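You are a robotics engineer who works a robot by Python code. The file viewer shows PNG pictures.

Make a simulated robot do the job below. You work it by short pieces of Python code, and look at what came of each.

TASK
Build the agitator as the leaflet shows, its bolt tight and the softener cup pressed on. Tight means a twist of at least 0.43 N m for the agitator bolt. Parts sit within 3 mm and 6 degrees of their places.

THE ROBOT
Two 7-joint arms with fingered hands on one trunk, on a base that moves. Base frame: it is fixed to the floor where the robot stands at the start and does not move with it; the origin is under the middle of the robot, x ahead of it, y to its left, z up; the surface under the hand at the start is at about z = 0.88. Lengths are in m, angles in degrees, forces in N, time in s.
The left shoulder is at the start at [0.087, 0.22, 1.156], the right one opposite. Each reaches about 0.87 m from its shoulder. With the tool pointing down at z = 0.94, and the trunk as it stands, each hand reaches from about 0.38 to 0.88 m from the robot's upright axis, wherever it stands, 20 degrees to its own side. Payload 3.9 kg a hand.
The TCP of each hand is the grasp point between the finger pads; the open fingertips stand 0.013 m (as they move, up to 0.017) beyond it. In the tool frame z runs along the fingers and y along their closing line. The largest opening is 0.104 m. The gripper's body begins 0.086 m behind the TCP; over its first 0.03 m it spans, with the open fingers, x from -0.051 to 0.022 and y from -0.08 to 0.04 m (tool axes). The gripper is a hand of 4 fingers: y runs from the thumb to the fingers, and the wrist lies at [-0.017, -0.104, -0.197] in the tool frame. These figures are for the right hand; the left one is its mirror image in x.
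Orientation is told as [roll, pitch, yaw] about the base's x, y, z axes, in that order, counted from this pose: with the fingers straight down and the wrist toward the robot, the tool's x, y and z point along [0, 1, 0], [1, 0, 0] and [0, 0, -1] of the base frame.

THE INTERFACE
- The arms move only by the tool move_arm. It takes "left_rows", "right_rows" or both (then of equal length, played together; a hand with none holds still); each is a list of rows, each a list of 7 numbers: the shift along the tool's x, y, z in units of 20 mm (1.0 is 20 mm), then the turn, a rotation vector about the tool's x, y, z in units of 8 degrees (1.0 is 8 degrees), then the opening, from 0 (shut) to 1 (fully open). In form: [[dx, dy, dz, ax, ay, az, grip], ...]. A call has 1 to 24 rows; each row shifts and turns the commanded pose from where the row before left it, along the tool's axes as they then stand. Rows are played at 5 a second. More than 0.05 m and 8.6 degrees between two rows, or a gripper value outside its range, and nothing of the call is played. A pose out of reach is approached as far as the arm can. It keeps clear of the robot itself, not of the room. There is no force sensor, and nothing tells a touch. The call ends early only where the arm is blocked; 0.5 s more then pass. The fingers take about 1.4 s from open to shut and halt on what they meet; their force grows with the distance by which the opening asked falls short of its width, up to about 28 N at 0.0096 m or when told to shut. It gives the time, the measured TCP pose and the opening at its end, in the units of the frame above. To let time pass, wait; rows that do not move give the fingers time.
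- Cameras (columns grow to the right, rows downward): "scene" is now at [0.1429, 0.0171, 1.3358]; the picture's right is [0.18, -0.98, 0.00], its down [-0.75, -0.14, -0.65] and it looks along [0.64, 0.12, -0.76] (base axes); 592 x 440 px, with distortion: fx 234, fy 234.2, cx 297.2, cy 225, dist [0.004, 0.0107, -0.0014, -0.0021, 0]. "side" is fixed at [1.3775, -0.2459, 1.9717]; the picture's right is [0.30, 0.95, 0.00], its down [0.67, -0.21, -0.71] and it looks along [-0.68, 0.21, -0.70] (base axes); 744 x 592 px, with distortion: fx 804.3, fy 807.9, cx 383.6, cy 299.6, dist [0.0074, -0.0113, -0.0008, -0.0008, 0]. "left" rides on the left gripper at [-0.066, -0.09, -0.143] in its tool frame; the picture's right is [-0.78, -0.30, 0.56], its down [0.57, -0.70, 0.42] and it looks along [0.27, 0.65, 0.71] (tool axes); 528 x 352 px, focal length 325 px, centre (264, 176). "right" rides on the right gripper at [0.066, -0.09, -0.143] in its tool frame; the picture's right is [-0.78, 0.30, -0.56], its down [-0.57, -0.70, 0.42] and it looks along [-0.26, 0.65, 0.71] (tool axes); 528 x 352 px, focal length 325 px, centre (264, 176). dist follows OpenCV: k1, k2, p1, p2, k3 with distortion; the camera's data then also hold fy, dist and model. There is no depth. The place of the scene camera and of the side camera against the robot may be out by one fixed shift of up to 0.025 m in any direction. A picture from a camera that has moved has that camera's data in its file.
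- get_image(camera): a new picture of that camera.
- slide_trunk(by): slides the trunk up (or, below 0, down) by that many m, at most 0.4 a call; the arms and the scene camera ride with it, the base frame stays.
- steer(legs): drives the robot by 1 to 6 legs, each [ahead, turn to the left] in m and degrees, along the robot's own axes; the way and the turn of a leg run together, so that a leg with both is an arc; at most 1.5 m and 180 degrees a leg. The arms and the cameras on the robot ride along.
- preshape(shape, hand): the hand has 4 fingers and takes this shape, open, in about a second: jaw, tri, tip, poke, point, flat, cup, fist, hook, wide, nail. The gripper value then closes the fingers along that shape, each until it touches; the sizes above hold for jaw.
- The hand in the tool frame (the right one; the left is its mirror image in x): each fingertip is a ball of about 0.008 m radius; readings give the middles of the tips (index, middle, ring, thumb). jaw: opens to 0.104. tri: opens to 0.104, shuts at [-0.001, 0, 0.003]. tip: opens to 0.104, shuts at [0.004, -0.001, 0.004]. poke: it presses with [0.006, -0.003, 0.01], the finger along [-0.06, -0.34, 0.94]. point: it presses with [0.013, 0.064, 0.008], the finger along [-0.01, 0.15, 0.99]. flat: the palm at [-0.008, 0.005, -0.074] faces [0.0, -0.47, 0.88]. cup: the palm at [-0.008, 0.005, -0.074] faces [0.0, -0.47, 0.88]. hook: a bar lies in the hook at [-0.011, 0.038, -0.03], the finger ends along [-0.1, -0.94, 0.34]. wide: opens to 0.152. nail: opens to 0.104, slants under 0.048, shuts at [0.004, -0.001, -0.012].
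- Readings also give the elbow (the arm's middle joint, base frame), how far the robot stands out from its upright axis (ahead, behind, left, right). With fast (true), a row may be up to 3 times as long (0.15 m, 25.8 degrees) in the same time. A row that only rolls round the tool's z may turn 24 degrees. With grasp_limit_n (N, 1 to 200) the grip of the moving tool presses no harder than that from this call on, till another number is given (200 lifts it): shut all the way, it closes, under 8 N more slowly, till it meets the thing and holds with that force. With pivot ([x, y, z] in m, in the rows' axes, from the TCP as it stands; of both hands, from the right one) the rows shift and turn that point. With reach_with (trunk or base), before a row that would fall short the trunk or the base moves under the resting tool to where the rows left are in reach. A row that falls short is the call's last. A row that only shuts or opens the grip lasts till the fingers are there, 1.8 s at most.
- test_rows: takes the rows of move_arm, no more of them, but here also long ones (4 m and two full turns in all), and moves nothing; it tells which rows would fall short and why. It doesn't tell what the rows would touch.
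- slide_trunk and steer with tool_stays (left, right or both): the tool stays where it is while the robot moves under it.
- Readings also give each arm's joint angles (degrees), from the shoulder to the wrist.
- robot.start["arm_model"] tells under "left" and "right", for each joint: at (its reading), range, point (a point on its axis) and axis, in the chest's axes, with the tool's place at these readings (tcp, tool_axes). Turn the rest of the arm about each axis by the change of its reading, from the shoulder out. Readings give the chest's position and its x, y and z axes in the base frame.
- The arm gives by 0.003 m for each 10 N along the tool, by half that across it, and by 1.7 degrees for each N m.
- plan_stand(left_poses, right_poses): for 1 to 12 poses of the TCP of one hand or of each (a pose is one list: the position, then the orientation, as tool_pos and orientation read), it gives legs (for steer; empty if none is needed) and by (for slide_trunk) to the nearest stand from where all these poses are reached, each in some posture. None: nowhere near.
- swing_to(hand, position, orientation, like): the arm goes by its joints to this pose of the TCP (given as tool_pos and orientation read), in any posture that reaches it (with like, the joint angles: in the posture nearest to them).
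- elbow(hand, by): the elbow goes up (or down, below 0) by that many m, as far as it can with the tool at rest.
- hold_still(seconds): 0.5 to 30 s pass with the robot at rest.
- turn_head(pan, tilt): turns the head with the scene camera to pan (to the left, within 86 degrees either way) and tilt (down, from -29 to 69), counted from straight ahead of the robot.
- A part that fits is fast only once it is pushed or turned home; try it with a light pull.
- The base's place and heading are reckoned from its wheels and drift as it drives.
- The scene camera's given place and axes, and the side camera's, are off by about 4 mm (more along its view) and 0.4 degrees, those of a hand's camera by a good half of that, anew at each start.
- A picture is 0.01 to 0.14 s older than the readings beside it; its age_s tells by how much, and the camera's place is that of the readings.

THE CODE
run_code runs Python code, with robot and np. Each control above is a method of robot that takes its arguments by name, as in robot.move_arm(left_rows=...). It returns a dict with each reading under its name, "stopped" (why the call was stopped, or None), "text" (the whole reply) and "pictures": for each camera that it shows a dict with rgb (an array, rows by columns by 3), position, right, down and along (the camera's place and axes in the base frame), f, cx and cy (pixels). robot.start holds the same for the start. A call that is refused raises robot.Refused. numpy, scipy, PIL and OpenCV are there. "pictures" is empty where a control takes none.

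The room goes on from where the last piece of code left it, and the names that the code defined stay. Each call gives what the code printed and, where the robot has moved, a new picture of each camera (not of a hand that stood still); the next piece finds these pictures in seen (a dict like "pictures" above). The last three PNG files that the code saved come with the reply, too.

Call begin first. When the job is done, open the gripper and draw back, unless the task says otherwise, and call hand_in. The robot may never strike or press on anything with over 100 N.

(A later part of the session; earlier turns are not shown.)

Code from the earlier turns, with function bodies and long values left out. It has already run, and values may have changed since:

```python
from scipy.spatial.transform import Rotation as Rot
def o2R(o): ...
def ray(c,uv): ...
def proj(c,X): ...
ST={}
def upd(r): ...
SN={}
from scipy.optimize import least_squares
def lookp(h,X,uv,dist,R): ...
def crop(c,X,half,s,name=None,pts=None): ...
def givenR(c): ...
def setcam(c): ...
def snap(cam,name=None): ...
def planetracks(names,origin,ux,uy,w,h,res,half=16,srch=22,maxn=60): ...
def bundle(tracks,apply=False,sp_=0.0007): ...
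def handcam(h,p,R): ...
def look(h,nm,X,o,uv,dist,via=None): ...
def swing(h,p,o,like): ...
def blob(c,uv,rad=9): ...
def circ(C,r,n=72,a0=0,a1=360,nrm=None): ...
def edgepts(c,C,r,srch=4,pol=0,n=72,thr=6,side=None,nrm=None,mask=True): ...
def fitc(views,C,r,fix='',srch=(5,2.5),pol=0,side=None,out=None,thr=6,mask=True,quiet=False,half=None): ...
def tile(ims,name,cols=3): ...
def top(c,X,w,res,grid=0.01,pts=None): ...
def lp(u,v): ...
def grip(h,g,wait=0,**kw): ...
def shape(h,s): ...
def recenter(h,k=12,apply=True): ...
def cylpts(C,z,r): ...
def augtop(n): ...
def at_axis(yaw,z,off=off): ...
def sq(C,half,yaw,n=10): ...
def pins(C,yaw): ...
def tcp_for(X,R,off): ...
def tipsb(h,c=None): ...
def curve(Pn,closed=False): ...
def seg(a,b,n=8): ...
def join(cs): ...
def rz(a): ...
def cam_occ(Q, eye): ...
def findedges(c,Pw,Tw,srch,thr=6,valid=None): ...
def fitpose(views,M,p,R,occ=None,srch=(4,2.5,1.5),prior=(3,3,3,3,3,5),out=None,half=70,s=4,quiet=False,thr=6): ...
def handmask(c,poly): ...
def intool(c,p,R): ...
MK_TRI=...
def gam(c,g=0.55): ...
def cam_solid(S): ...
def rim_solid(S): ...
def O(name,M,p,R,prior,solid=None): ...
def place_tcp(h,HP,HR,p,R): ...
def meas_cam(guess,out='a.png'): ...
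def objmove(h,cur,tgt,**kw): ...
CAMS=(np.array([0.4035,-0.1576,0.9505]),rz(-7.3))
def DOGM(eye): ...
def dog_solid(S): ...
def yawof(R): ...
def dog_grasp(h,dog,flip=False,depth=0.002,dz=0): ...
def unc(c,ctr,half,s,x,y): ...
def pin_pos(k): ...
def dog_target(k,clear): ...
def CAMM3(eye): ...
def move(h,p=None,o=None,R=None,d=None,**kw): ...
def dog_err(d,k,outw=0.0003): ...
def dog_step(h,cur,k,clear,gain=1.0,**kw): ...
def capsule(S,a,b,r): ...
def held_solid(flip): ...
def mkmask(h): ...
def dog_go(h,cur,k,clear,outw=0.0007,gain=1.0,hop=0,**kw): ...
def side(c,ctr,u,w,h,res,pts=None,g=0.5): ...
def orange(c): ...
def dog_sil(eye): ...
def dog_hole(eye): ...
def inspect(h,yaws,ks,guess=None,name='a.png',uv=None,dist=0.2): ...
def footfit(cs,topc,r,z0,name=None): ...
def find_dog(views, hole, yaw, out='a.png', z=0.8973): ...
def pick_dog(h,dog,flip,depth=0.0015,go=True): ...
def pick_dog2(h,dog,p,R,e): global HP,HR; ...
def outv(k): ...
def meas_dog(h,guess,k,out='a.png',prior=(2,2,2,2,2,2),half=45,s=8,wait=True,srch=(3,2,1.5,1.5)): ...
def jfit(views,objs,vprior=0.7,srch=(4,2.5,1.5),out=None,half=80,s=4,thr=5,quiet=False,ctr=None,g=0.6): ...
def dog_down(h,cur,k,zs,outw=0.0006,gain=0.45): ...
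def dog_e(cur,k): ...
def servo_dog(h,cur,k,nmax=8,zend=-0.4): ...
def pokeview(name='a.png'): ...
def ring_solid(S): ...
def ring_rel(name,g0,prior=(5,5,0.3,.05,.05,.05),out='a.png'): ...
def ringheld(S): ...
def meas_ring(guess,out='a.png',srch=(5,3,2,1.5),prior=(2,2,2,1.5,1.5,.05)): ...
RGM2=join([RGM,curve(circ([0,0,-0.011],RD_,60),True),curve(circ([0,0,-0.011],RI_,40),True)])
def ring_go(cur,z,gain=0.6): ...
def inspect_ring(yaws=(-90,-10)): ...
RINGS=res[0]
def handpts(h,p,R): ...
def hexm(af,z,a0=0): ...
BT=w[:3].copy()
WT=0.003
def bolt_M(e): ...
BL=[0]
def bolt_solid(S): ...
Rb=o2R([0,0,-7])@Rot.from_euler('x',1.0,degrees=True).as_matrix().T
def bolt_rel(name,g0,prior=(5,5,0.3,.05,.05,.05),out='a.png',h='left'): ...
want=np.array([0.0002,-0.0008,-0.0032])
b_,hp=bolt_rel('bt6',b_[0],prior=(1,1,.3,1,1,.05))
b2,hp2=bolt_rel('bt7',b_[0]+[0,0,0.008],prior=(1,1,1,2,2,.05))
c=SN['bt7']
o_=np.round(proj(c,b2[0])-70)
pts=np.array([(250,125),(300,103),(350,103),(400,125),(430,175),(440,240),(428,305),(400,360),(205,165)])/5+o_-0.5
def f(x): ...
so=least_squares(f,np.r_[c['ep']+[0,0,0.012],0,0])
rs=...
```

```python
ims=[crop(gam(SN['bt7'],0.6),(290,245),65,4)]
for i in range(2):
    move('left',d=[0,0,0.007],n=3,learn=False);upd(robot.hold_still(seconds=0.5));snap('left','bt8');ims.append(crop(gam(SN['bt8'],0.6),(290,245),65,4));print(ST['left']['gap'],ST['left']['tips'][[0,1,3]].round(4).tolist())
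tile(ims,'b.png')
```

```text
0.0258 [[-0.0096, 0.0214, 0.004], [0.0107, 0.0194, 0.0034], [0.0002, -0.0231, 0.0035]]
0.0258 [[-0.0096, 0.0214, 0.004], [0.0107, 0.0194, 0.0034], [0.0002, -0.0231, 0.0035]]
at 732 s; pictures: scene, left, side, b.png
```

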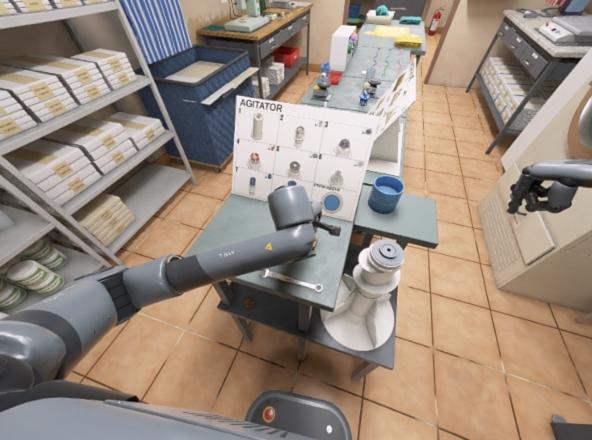

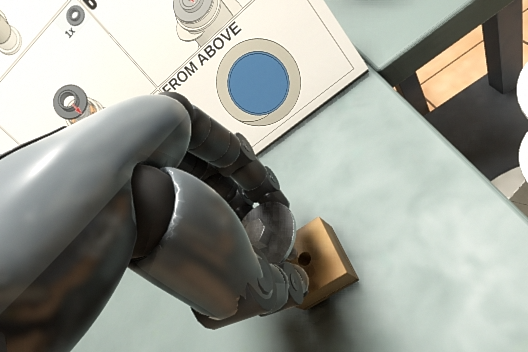

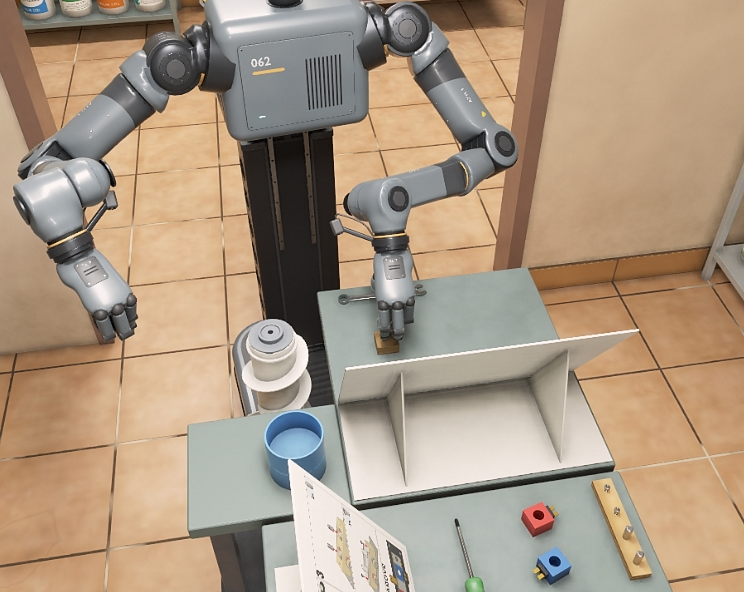

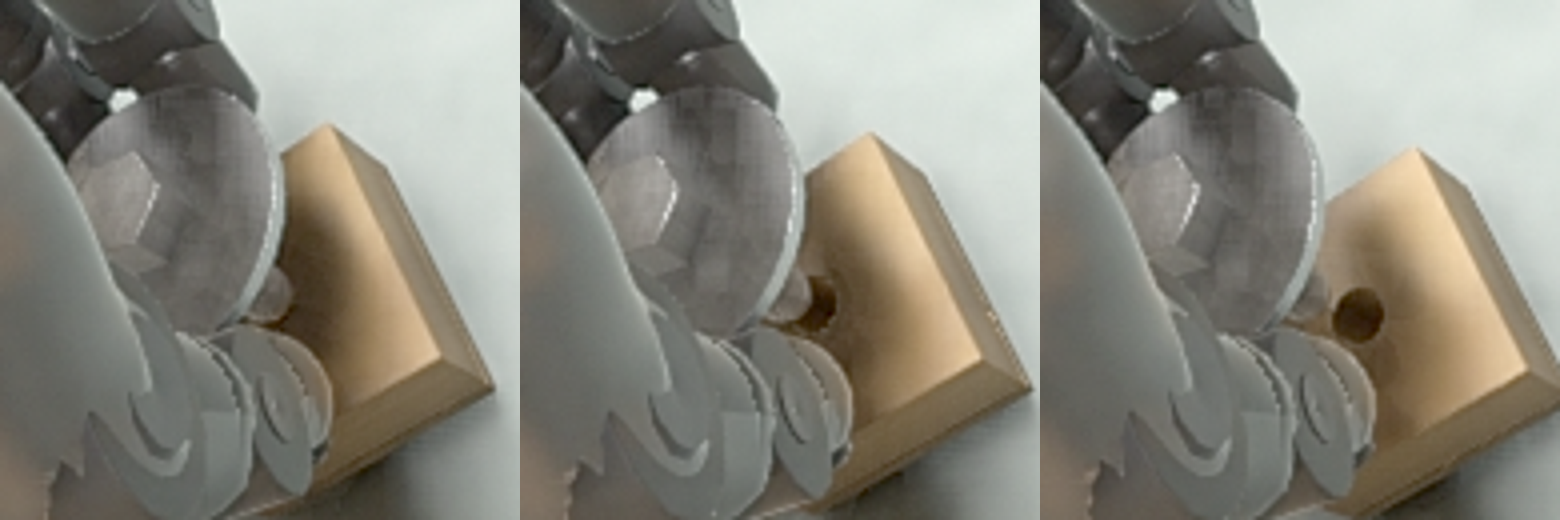

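```python
move('left',d=[0,0,0.075],step=0.012)
Rb2=rz(-23)@Rb
move('left',p=[0.41,-0.05,1.01],R=Rb2,step=0.015,ang=4)
move('left',p=[0.4035,-0.1576,1.005],step=0.015)
move('left',p=[0.4035,-0.1576,0.992],step=0.005)
R=o2R([0,-20,55]);p=lookp('right',CAMS[0]+[0,0,0.02],(128,130),0.23,R);print(p)
move('right',p+[0,-0.05,0.03],R=R);move('right',p,R=R,step=0.012);upd(robot.hold_still(seconds=0.5))
print(ST['right']['q'],ST['left']['gap'])
snap('left','own');snap('right','obs')
tile([crop(gam(SN[n],0.6),np.array([0.4035,-0.1576,0.985]),70,5) for n in('own','obs')],'a.png')
```

```text
[ 0.4495 -0.2567  0.9984]
[7.2, 43.1, 5.0, 113.2, 82.6, -70.4, -36.7] 0.0258
at 742 s; pictures: scene, right, left, side, a.png
```

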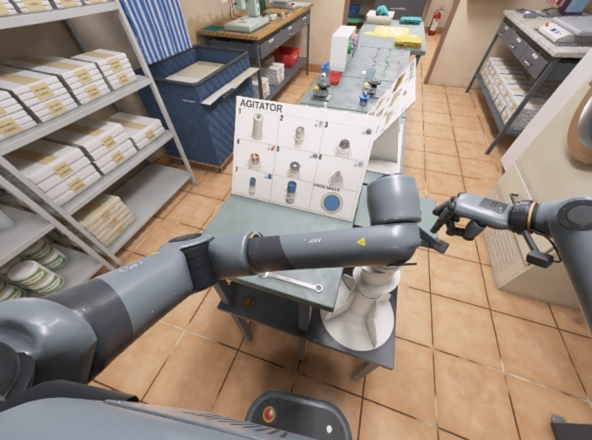

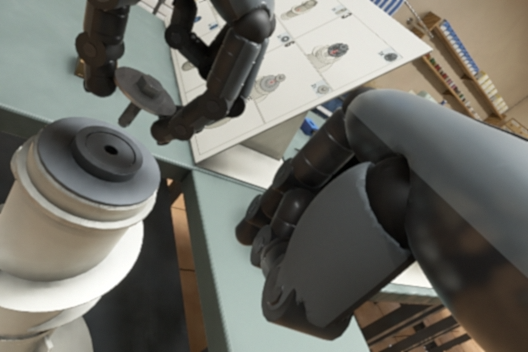

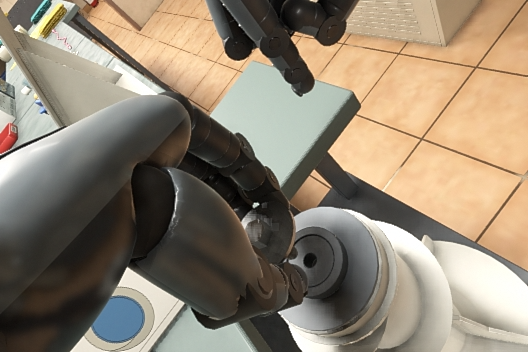

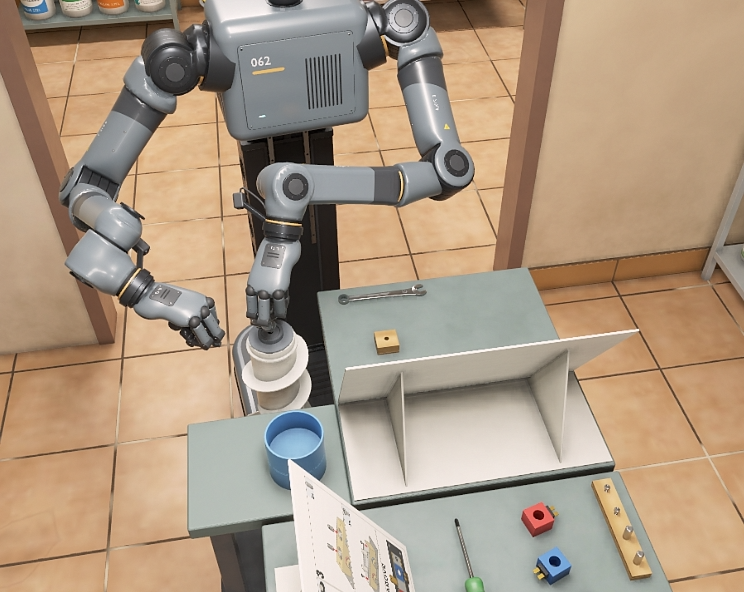

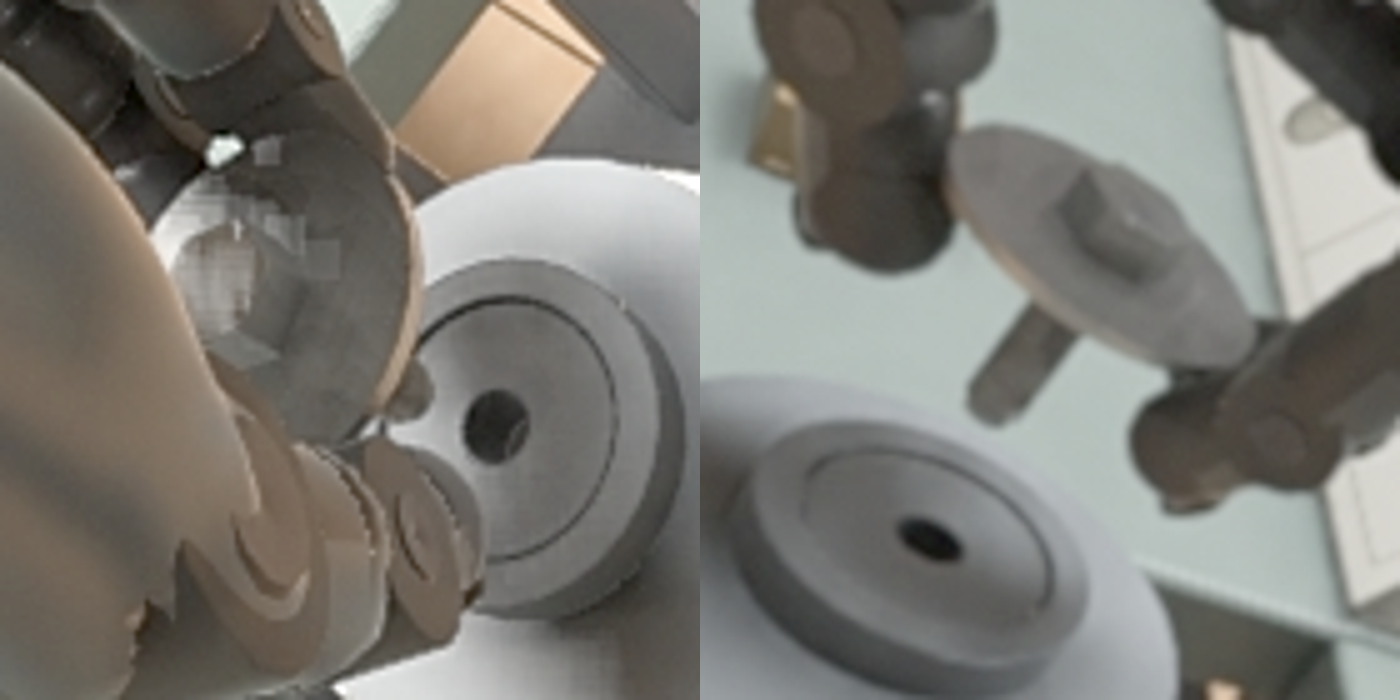

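```python
ct=np.array([0.4035,-0.1576,0.985])
def un(n,q,half=70,s=5): return np.round(proj(SN[n],ct)-half)+np.array(q)/s-0.5
def tri2(a,b):
    A=[];B=[]
    for n,u in(a,b):
        p0,v=ray(SN[n],u);v=v/np.linalg.norm(v);M=np.eye(3)-np.outer(v,v);A.append(M);B.append(M@p0)
    return np.linalg.lstsq(np.vstack(A),np.concatenate(B),rcond=None)[0]
tip=tri2(('own',un('own',(405,388))),('obs',un('obs',(297,405))));wc=tri2(('own',un('own',(285,285))),('obs',un('obs',(403,240))))
print(tip,wc,np.linalg.norm(tip-wc));ax=(wc-tip)/np.linalg.norm(wc-tip);print(ax)
R0=Rot.from_rotvec(np.cross([0,0,1],ax)).as_matrix()
def bolt_M(e):
    a=np.arctan2(e[1],e[0]);L=BL[0]
    parts=[curve(circ([0,0,0],0.020,60),True),curve(circ([0,0,-WT],0.020,60),True)]
    for s in(1,-1):
        q=SR[0]*np.array([np.cos(a+s*np.pi/2),np.sin(a+s*np.pi/2),0])
        parts.append(seg(q+[0,0,-WT-0.003],q+[0,0,-L],14))
    an=a+np.linspace(-1.1,1.1,9);parts.append(curve(np.c_[(SR[0]-0.0006)*np.cos(an),(SR[0]-0.0006)*np.sin(an),0*an-L]))
    return join(parts)
SR=[0.0039];BL[0]=0.0285
handmask(SN['own'],MK_TRI)
def objs_fixed(): return [O('ring',RGM2,RINGS[0],np.eye(3),[.3,.3,.1,.05,.05,.05],ring_solid),O('cam',CAMM3,CAMS[0],CAMS[1],[.05]*6,cam_solid)]
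rs=jfit(['own','obs'],[O('bolt',bolt_M,wc,R0,(3,3,3,6,6,.05),bolt_solid)]+objs_fixed(),out='a.png',ctr=ct,half=70,s=5.5 if False else 6,srch=(5,3,2,1.5),g=0.6)
print('tip',rs[0][0]+rs[0][1]@[0,0,-BL[0]]-CAMS[0])
```

```text
[ 0.4015 -0.157   0.9748] [ 0.4004 -0.1604  1.0045] 0.0299117742194842
[-0.0376 -0.1123  0.993 ]
bolt [ 0.4038 -0.1561  1.001 ] rpy [ 1.4  3.4 -0.2] n [27, 95]
ring [ 0.4032 -0.1577  0.9512] rpy [ 0. -0. -0.] n [119, 141]
cam [ 0.4035 -0.1576  0.9505] rpy [-0.   0.  -7.3] n [55, 54]
view shifts [[0.7, 0.6, -1.7], [1.0, 1.4, -0.9]]
tip [-0.0014  0.0023  0.0221]
at 742 s; pictures: a.png
```

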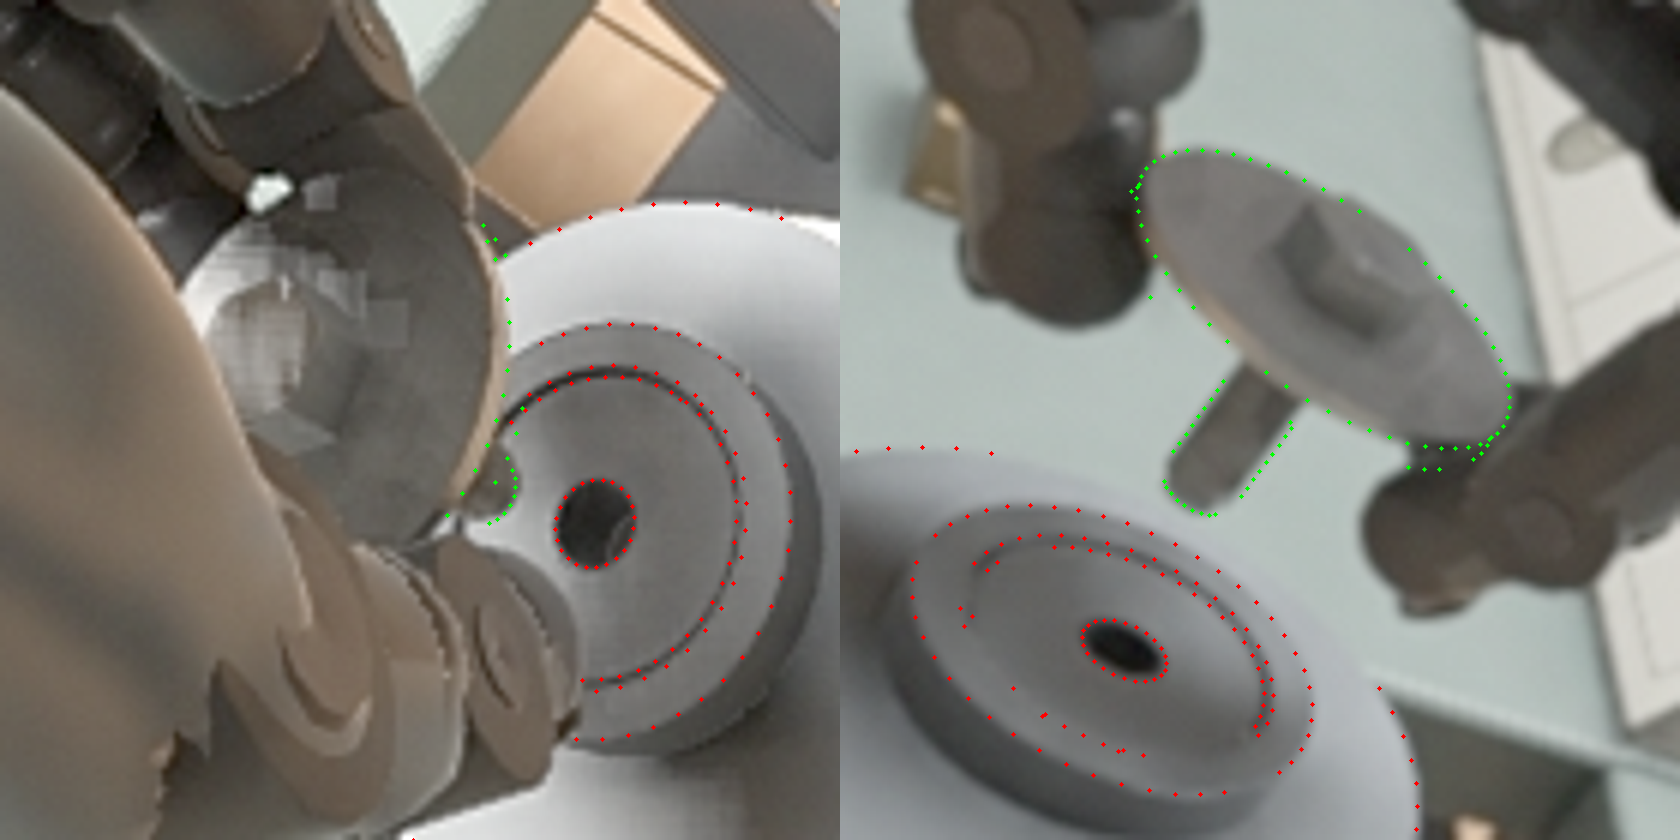

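```python
cams0=[dict(c) for c in jfit.cams]
def unp(c,q,half=70,s=6): return np.round(proj(c,ct)-half)+np.array(q,float)/s-0.5
P_top=[(0,[(255,213),(320,177),(380,170),(430,193),(468,245),(490,320),(487,400),(468,470),(437,520),(200,268)]),(1,[(305,190),(330,158),(370,150),(440,172),(600,272),(650,345),(669,400),(655,437),(610,445),(520,415),(420,335),(340,260)])]
P_bot=[(0,[(507,330),(498,420),(472,495)]),(1,[(330,265),(400,345),(480,405),(560,442)])]
P_sh=[(1,[(385,385),(350,440),(455,418),(410,485)])]
def f(x):
    R=Rot.from_rotvec([x[3],x[4],0]).as_matrix();n=R[:,2];o=[]
    for PP,dz in((P_top,0),(P_bot,-WT)):
        for j,qs in PP:
            c=cams0[j];U=proj(c,x[:3]+circ([0,0,dz],0.020,720)@R.T)
            for q in qs: o.append(np.linalg.norm(U-unp(c,q),axis=1).min())
    for j,qs in P_sh:
        for q in qs:
            p0,v=ray(cams0[j],unp(cams0[j],q));m=np.cross(v,n);m/=np.linalg.norm(m);o.append((abs((p0-x[:3])@m)-x[5])*1500)
    for j,q in((0,(487,487)),(1,(363,485))):
        o+=list(proj(cams0[j],x[:3]-n*x[6])-unp(cams0[j],q))
    return np.array(o)
so=least_squares(f,np.r_[rs[0][0],0,0,0.0038,0.0285],x_scale=[1e-3]*3+[0.02]*2+[1e-3]*2);print(so.x.round(4),np.degrees(so.x[3:5]),so.fun.round(1))
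MK_B=[[0,145],[160,85],[200,95],[245,140],[250,200],[238,218],[250,250],[272,262],[290,258],[308,272],[304,305],[200,330],[200,352],[0,352]]
handmask(SN['own'],MK_B);SR[0]=so.x[5];BL[0]=so.x[6]+0.0003
rs=jfit(['own','obs'],[O('bolt',bolt_M,so.x[:3],Rot.from_rotvec([*so.x[3:5],0]).as_matrix(),(1,1,1,3,3,.05),bolt_solid)]+objs_fixed(),out='a.png',ctr=ct,half=70,s=6,srch=(2.5,1.5,1.2),g=0.6)
print('tip',rs[0][0]+rs[0][1]@[0,0,-BL[0]]-CAMS[0])
```

```text
[ 0.4043 -0.1553  1.0016 -0.0355  0.0942  0.0036  0.0276] [-2.0341  5.3954] [ 0.2  0.2  0.7  0.4  0.2  0.4  1.   1.7  1.3  0.2  0.4  1.1  0.1  0.1  1.2  0.4  0.7  0.8  1.6  1.7  0.4  0.3  0.4  0.5  0.1  2.6  1.9  1.4  1.2
  0.1 -0.4 -0.1  0.4 -0.2 -1.2 -0.6  0.2]
bolt [ 0.404  -0.1558  1.0018] rpy [-1.4  5.6 -0. ] n [38, 89]
ring [ 0.4032 -0.1577  0.9512] rpy [ 0. -0. -0.] n [124, 138]
cam [ 0.4035 -0.1576  0.9505] rpy [-0.   0.  -7.3] n [56, 48]
view shifts [[0.6, 0.5, -1.6], [1.0, 1.3, -0.7]]
tip [-0.0022  0.0011  0.0235]
at 742 s; pictures: a.png
```

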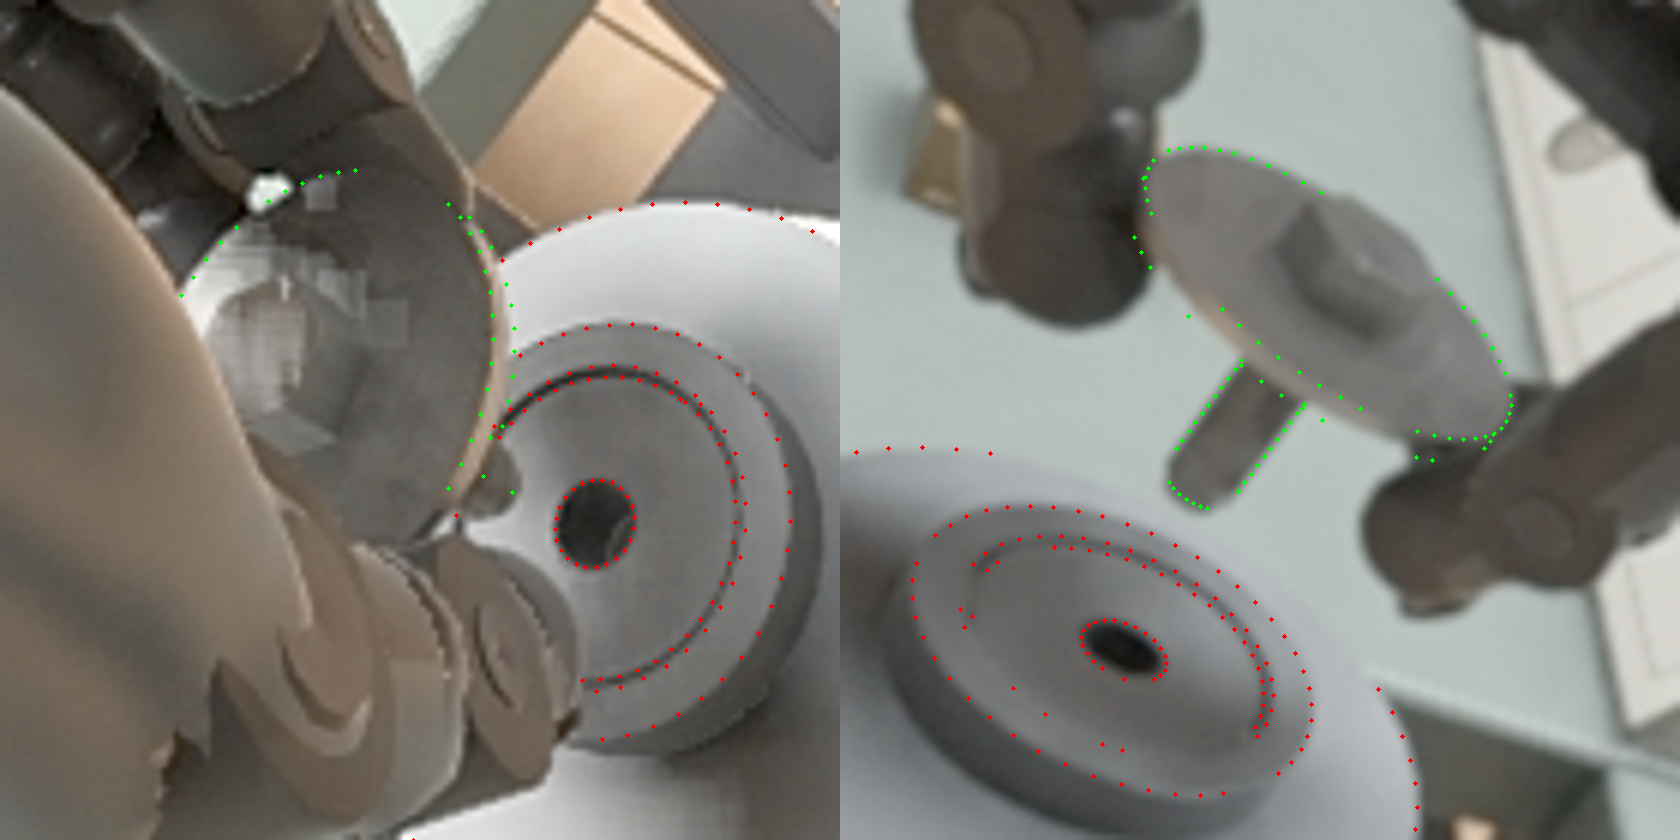

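```python
WT=0.0023;SR[0]=0.0037;BL[0]=0.0282
def tipof(b): return b[0]+b[1]@[0,0,-BL[0]]
def meas_bolt(g,prior=(1.5,1.5,1.5,2,2,.05),srch=(3,2,1.5,1.2),out='a.png',wait=True):
    if wait: upd(robot.hold_still(seconds=0.5));handmask(snap('left','own'),MK_B);snap('right','obs')
    rs=jfit(['own','obs'],[O('bolt',bolt_M,g[0],g[1],prior,bolt_solid)]+objs_fixed(),out=out,ctr=CAMS[0]+[0,0,0.015],half=60,s=7,srch=srch,g=0.6,quiet=True)
    b=rs[0];print('tip-hole mm',((tipof(b)-CAMS[0])*1000).round(1),'axis tilt',np.degrees(b[1][:2,2]).round(1),'shift',(jfit.shift*1000).round(1).tolist(),'px',proj(jfit.cams[0],b[0]).round(1),ST['left']['gap'])
    return b
cur=meas_bolt(rs[0],wait=False,out=None)
Rt=Rot.from_rotvec(np.cross(cur[1][:,2],[0,0,1])).as_matrix()@cur[1]
tg=(CAMS[0]+[0,0,BL[0]+0.008],Rt)
objmove('left',cur,tg,n=8)
cur=meas_bolt(tg,srch=(5,3,2,1.5,1.2))
```

```text
tip-hole mm [-2.4  1.1 23.3] axis tilt [5.8 1.4] shift [[0.6, 0.5, -1.6], [1.0, 1.3, -0.7]] px [261.  236.4] 0.0258
tip-hole mm [-0.7 -2.2  8.1] axis tilt [ 0.5 -0. ] shift [[0.3, -0.5, -1.6], [0.5, 1.0, -0.7]] px [261.  236.3] 0.0258
at 745 s; pictures: scene, left, side, a.png
```

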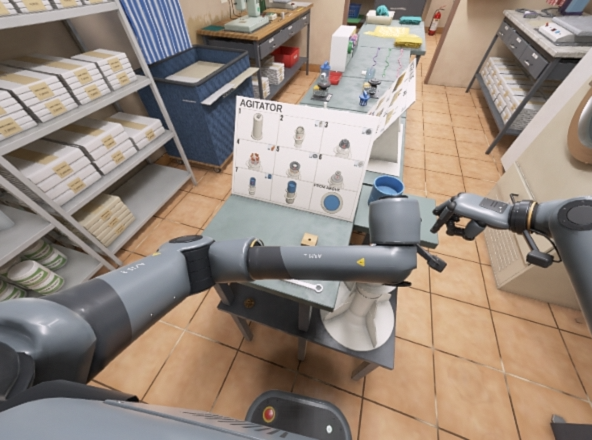

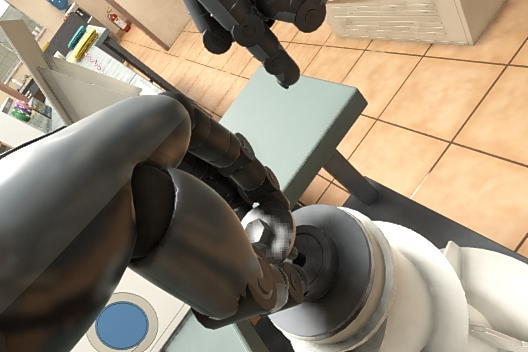

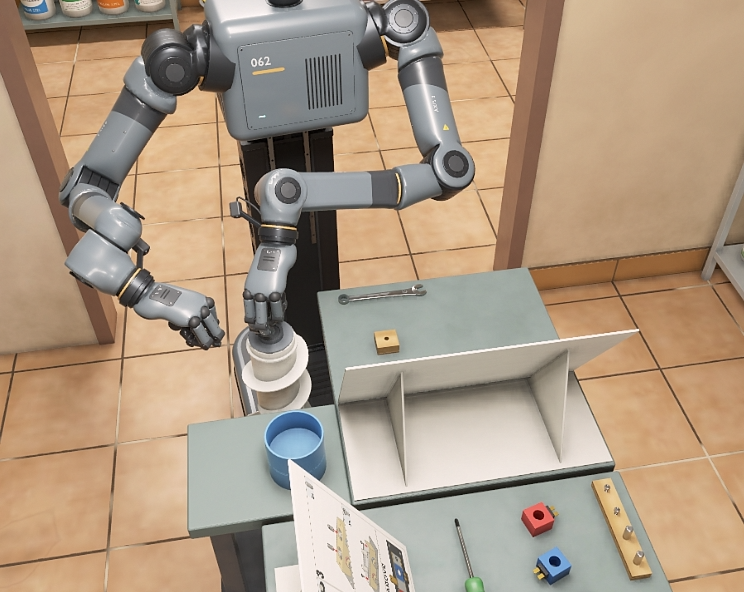

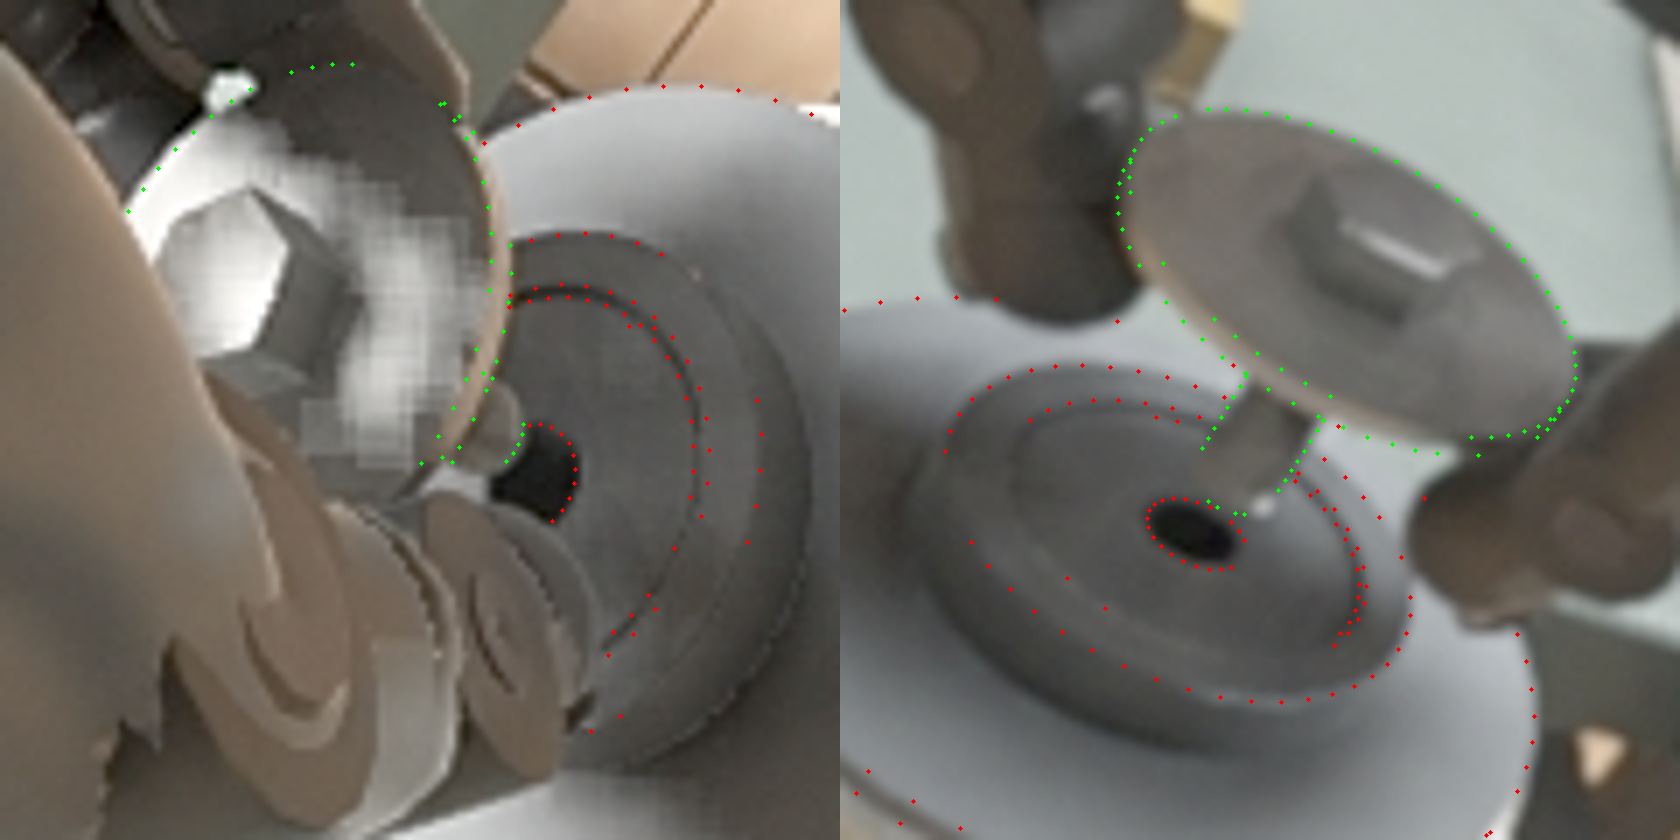

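```python
def bolt_go(cur,z,gain=0.6):
    b=tipof(cur)-CAMS[0];d=np.array([-b[0]*gain,-b[1]*gain,z-b[2]])
    move('left',d=d,n=max(2,int(abs(d[2])/0.001)),learn=False)
    return meas_bolt((cur[0]+d,cur[1]),prior=(1.5,1.5,1.5,1,1,.05),srch=(4,2.5,1.5,1.2))
cur=bolt_go(cur,0.004,0.7);cur=bolt_go(cur,0.002,0.6)
for i in range(3):
    if np.linalg.norm((tipof(cur)-CAMS[0])[:2])<0.0006: break
    cur=bolt_go(cur,0.0015,0.5)
```

```text
tip-hole mm [ 0.  -0.6  4.9] axis tilt [0.4 0. ] shift [[0.9, -0.9, -1.4], [0.8, 0.9, -0.6]] px [261.  236.2] 0.0258
tip-hole mm [ 0.5 -0.2  2.6] axis tilt [0.5 0. ] shift [[1.3, -0.7, -0.8], [0.7, 0.7, -0.3]] px [261. 236.] 0.0258
at 748 s; pictures: scene, left, side, a.png
```

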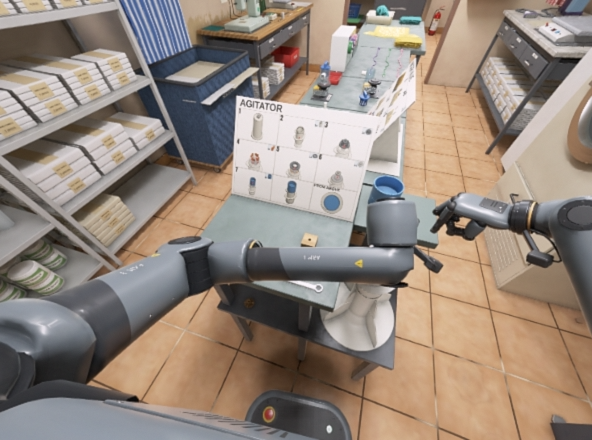

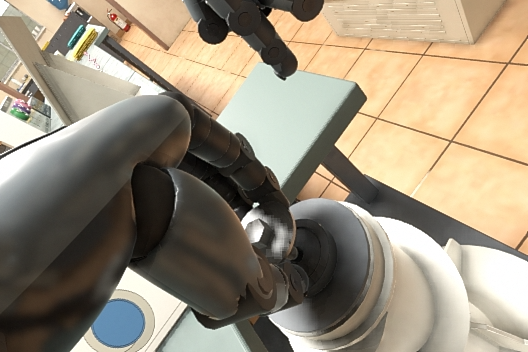

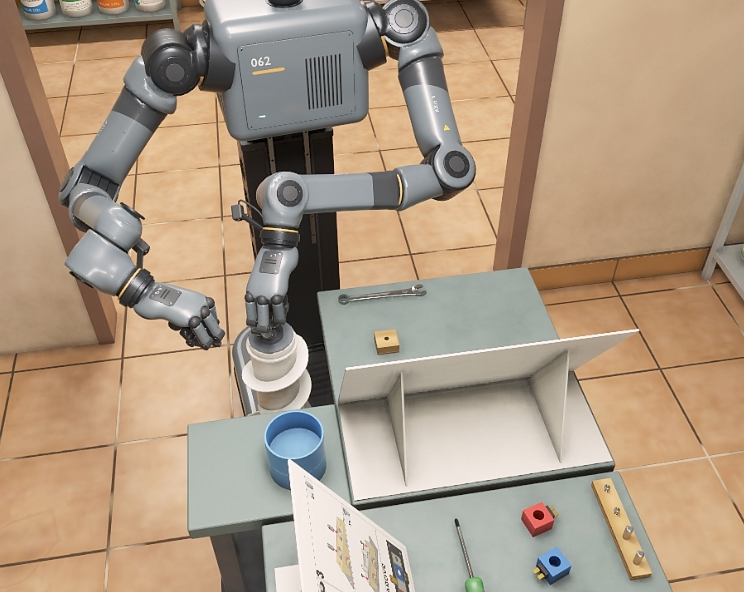

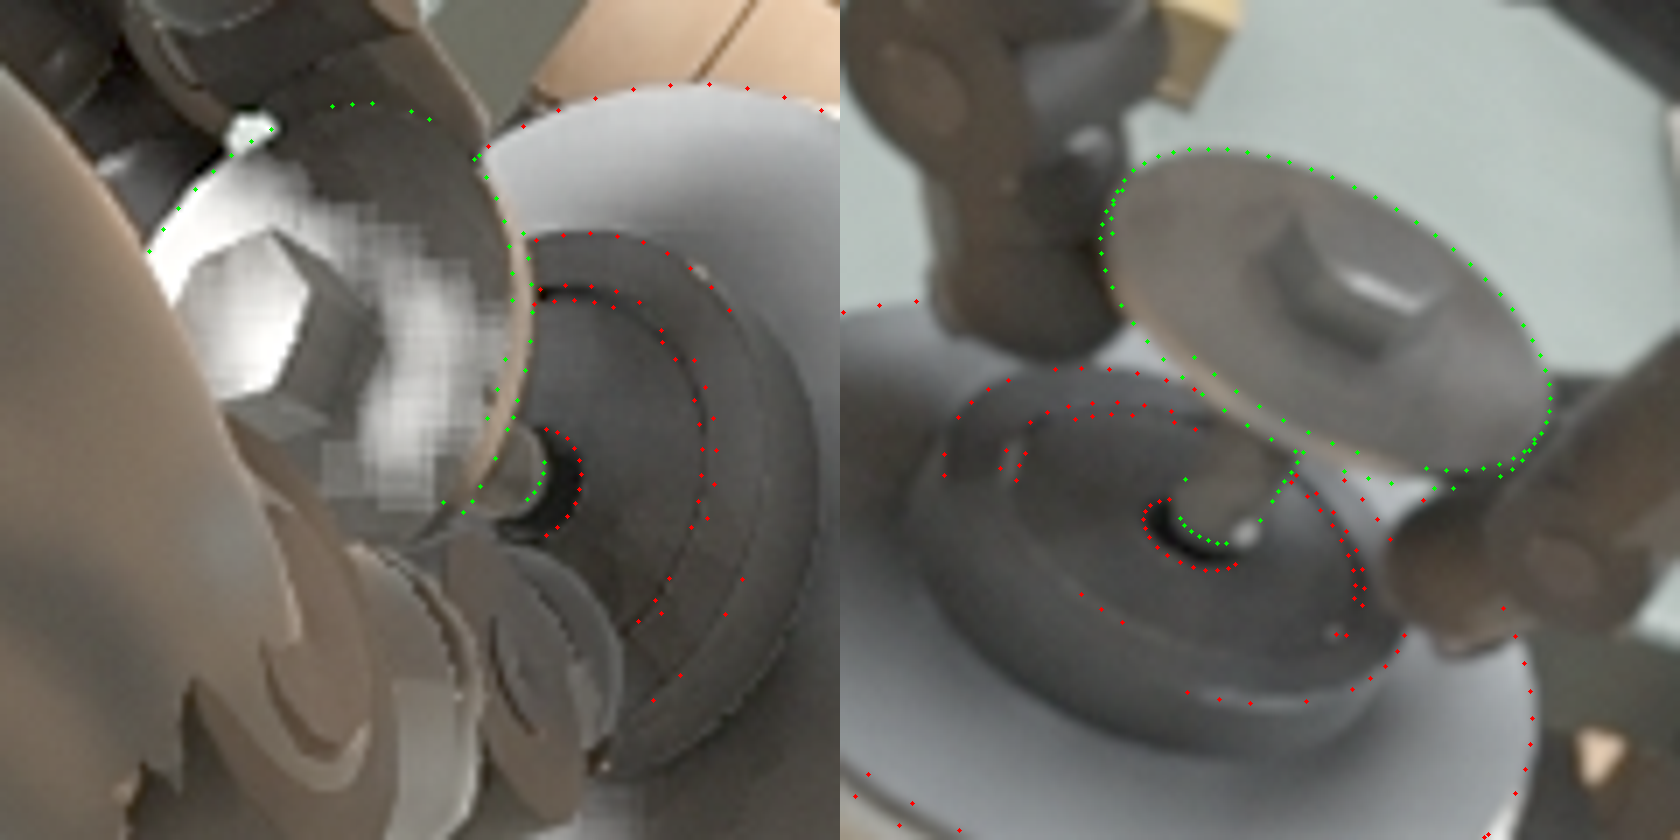

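```python
for z in(0.0006,-0.0012,-0.003,-0.005):
    ref=proj(jfit.cams[0],cur[0]);cur=bolt_go(cur,z,0.4)
    if np.linalg.norm(proj(jfit.cams[0],cur[0])-ref)>1.3: print('shifted');break
```

```text
tip-hole mm [-0.3 -0.2  0.1] axis tilt [ 0.3 -0.1] shift [[0.3, -1.0, -1.6], [0.5, 0.7, 0.3]] px [261.  236.2] 0.0258
tip-hole mm [ 0.2  0.4 -1.2] axis tilt [ 0.1 -0.1] shift [[0.4, -0.6, -1.2], [0.7, 0.4, 0.4]] px [260.8 236. ] 0.0258
tip-hole mm [ 0.2  0.3 -2.8] axis tilt [0.4 0.2] shift [[0.7, -0.7, -0.8], [0.4, 0.5, 0.5]] px [260.8 236.1] 0.0258
tip-hole mm [ 0.2 -0.1 -4.8] axis tilt [ 0. -0.] shift [[0.4, -0.4, -0.9], [0.8, 0.3, 0.6]] px [260.7 235.8] 0.0256
at 752 s; pictures: scene, left, side, a.png
```

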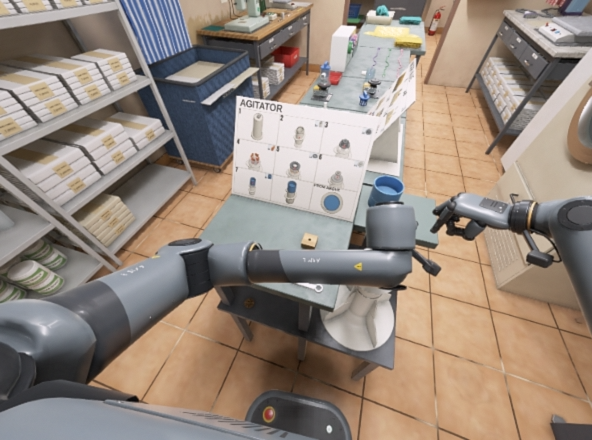

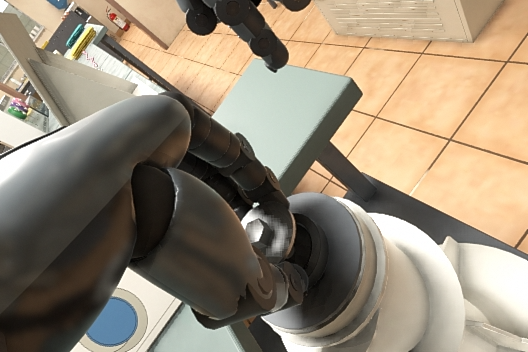

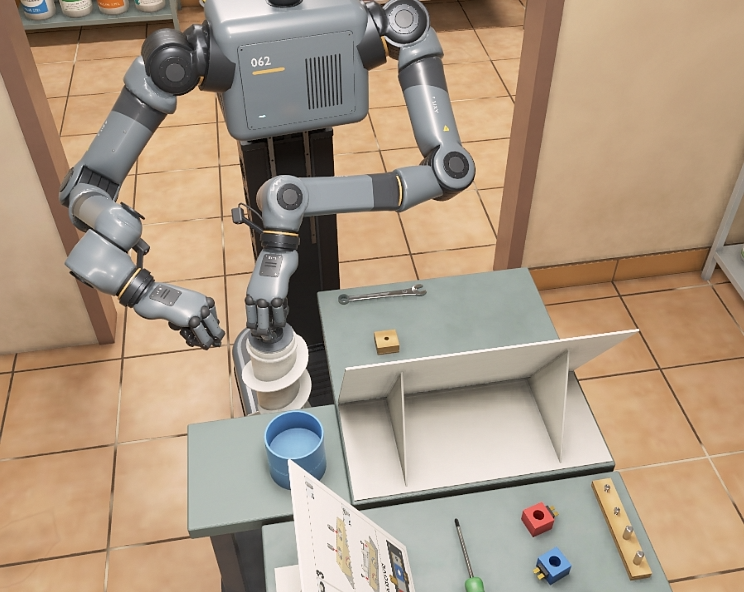

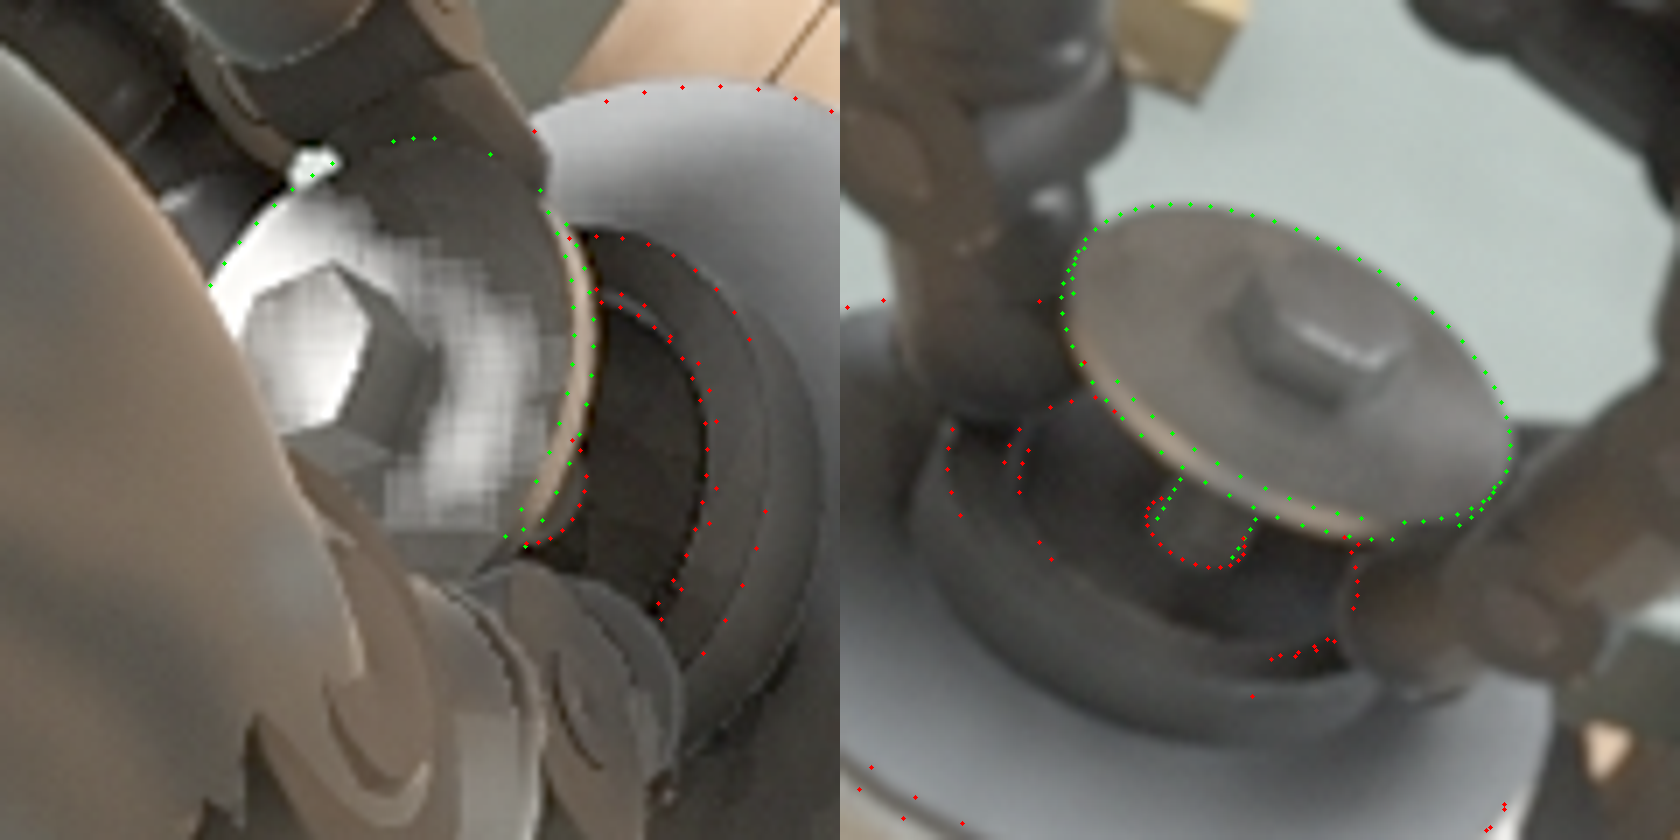

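```python
cur=bolt_go(cur,-0.0065,0.3)
ims=[]
for g in(0.33,0.37,0.41,0.5):
    grip('left',g,1);snap('right','obs');ims.append(crop(gam(SN['obs'],0.6),CAMS[0]+[0,0,0.012],55,4));print(ST['left']['gap'])
move('left',d=[0,0,0.04],step=0.007,learn=False);robot.hold_still(seconds=0.5);snap('right','obs');snap('left','own')
ims.append(crop(gam(SN['obs'],0.6),CAMS[0]+[0,0,0.012],55,4));ims.append(crop(gam(SN['own'],0.6),CAMS[0]+[0,0,0.012],55,4))
tile(ims,'b.png')
```

```text
tip-hole mm [-0.   0.6 -5.3] axis tilt [ 0.2 -0.2] shift [[0.7, -0.2, -0.4], [0.8, 0.2, 0.5]] px [260.5 235.7] 0.0256
0.0352
0.0393
0.0428
0.0516
at 759 s; pictures: scene, left, side, a.png, b.png
```

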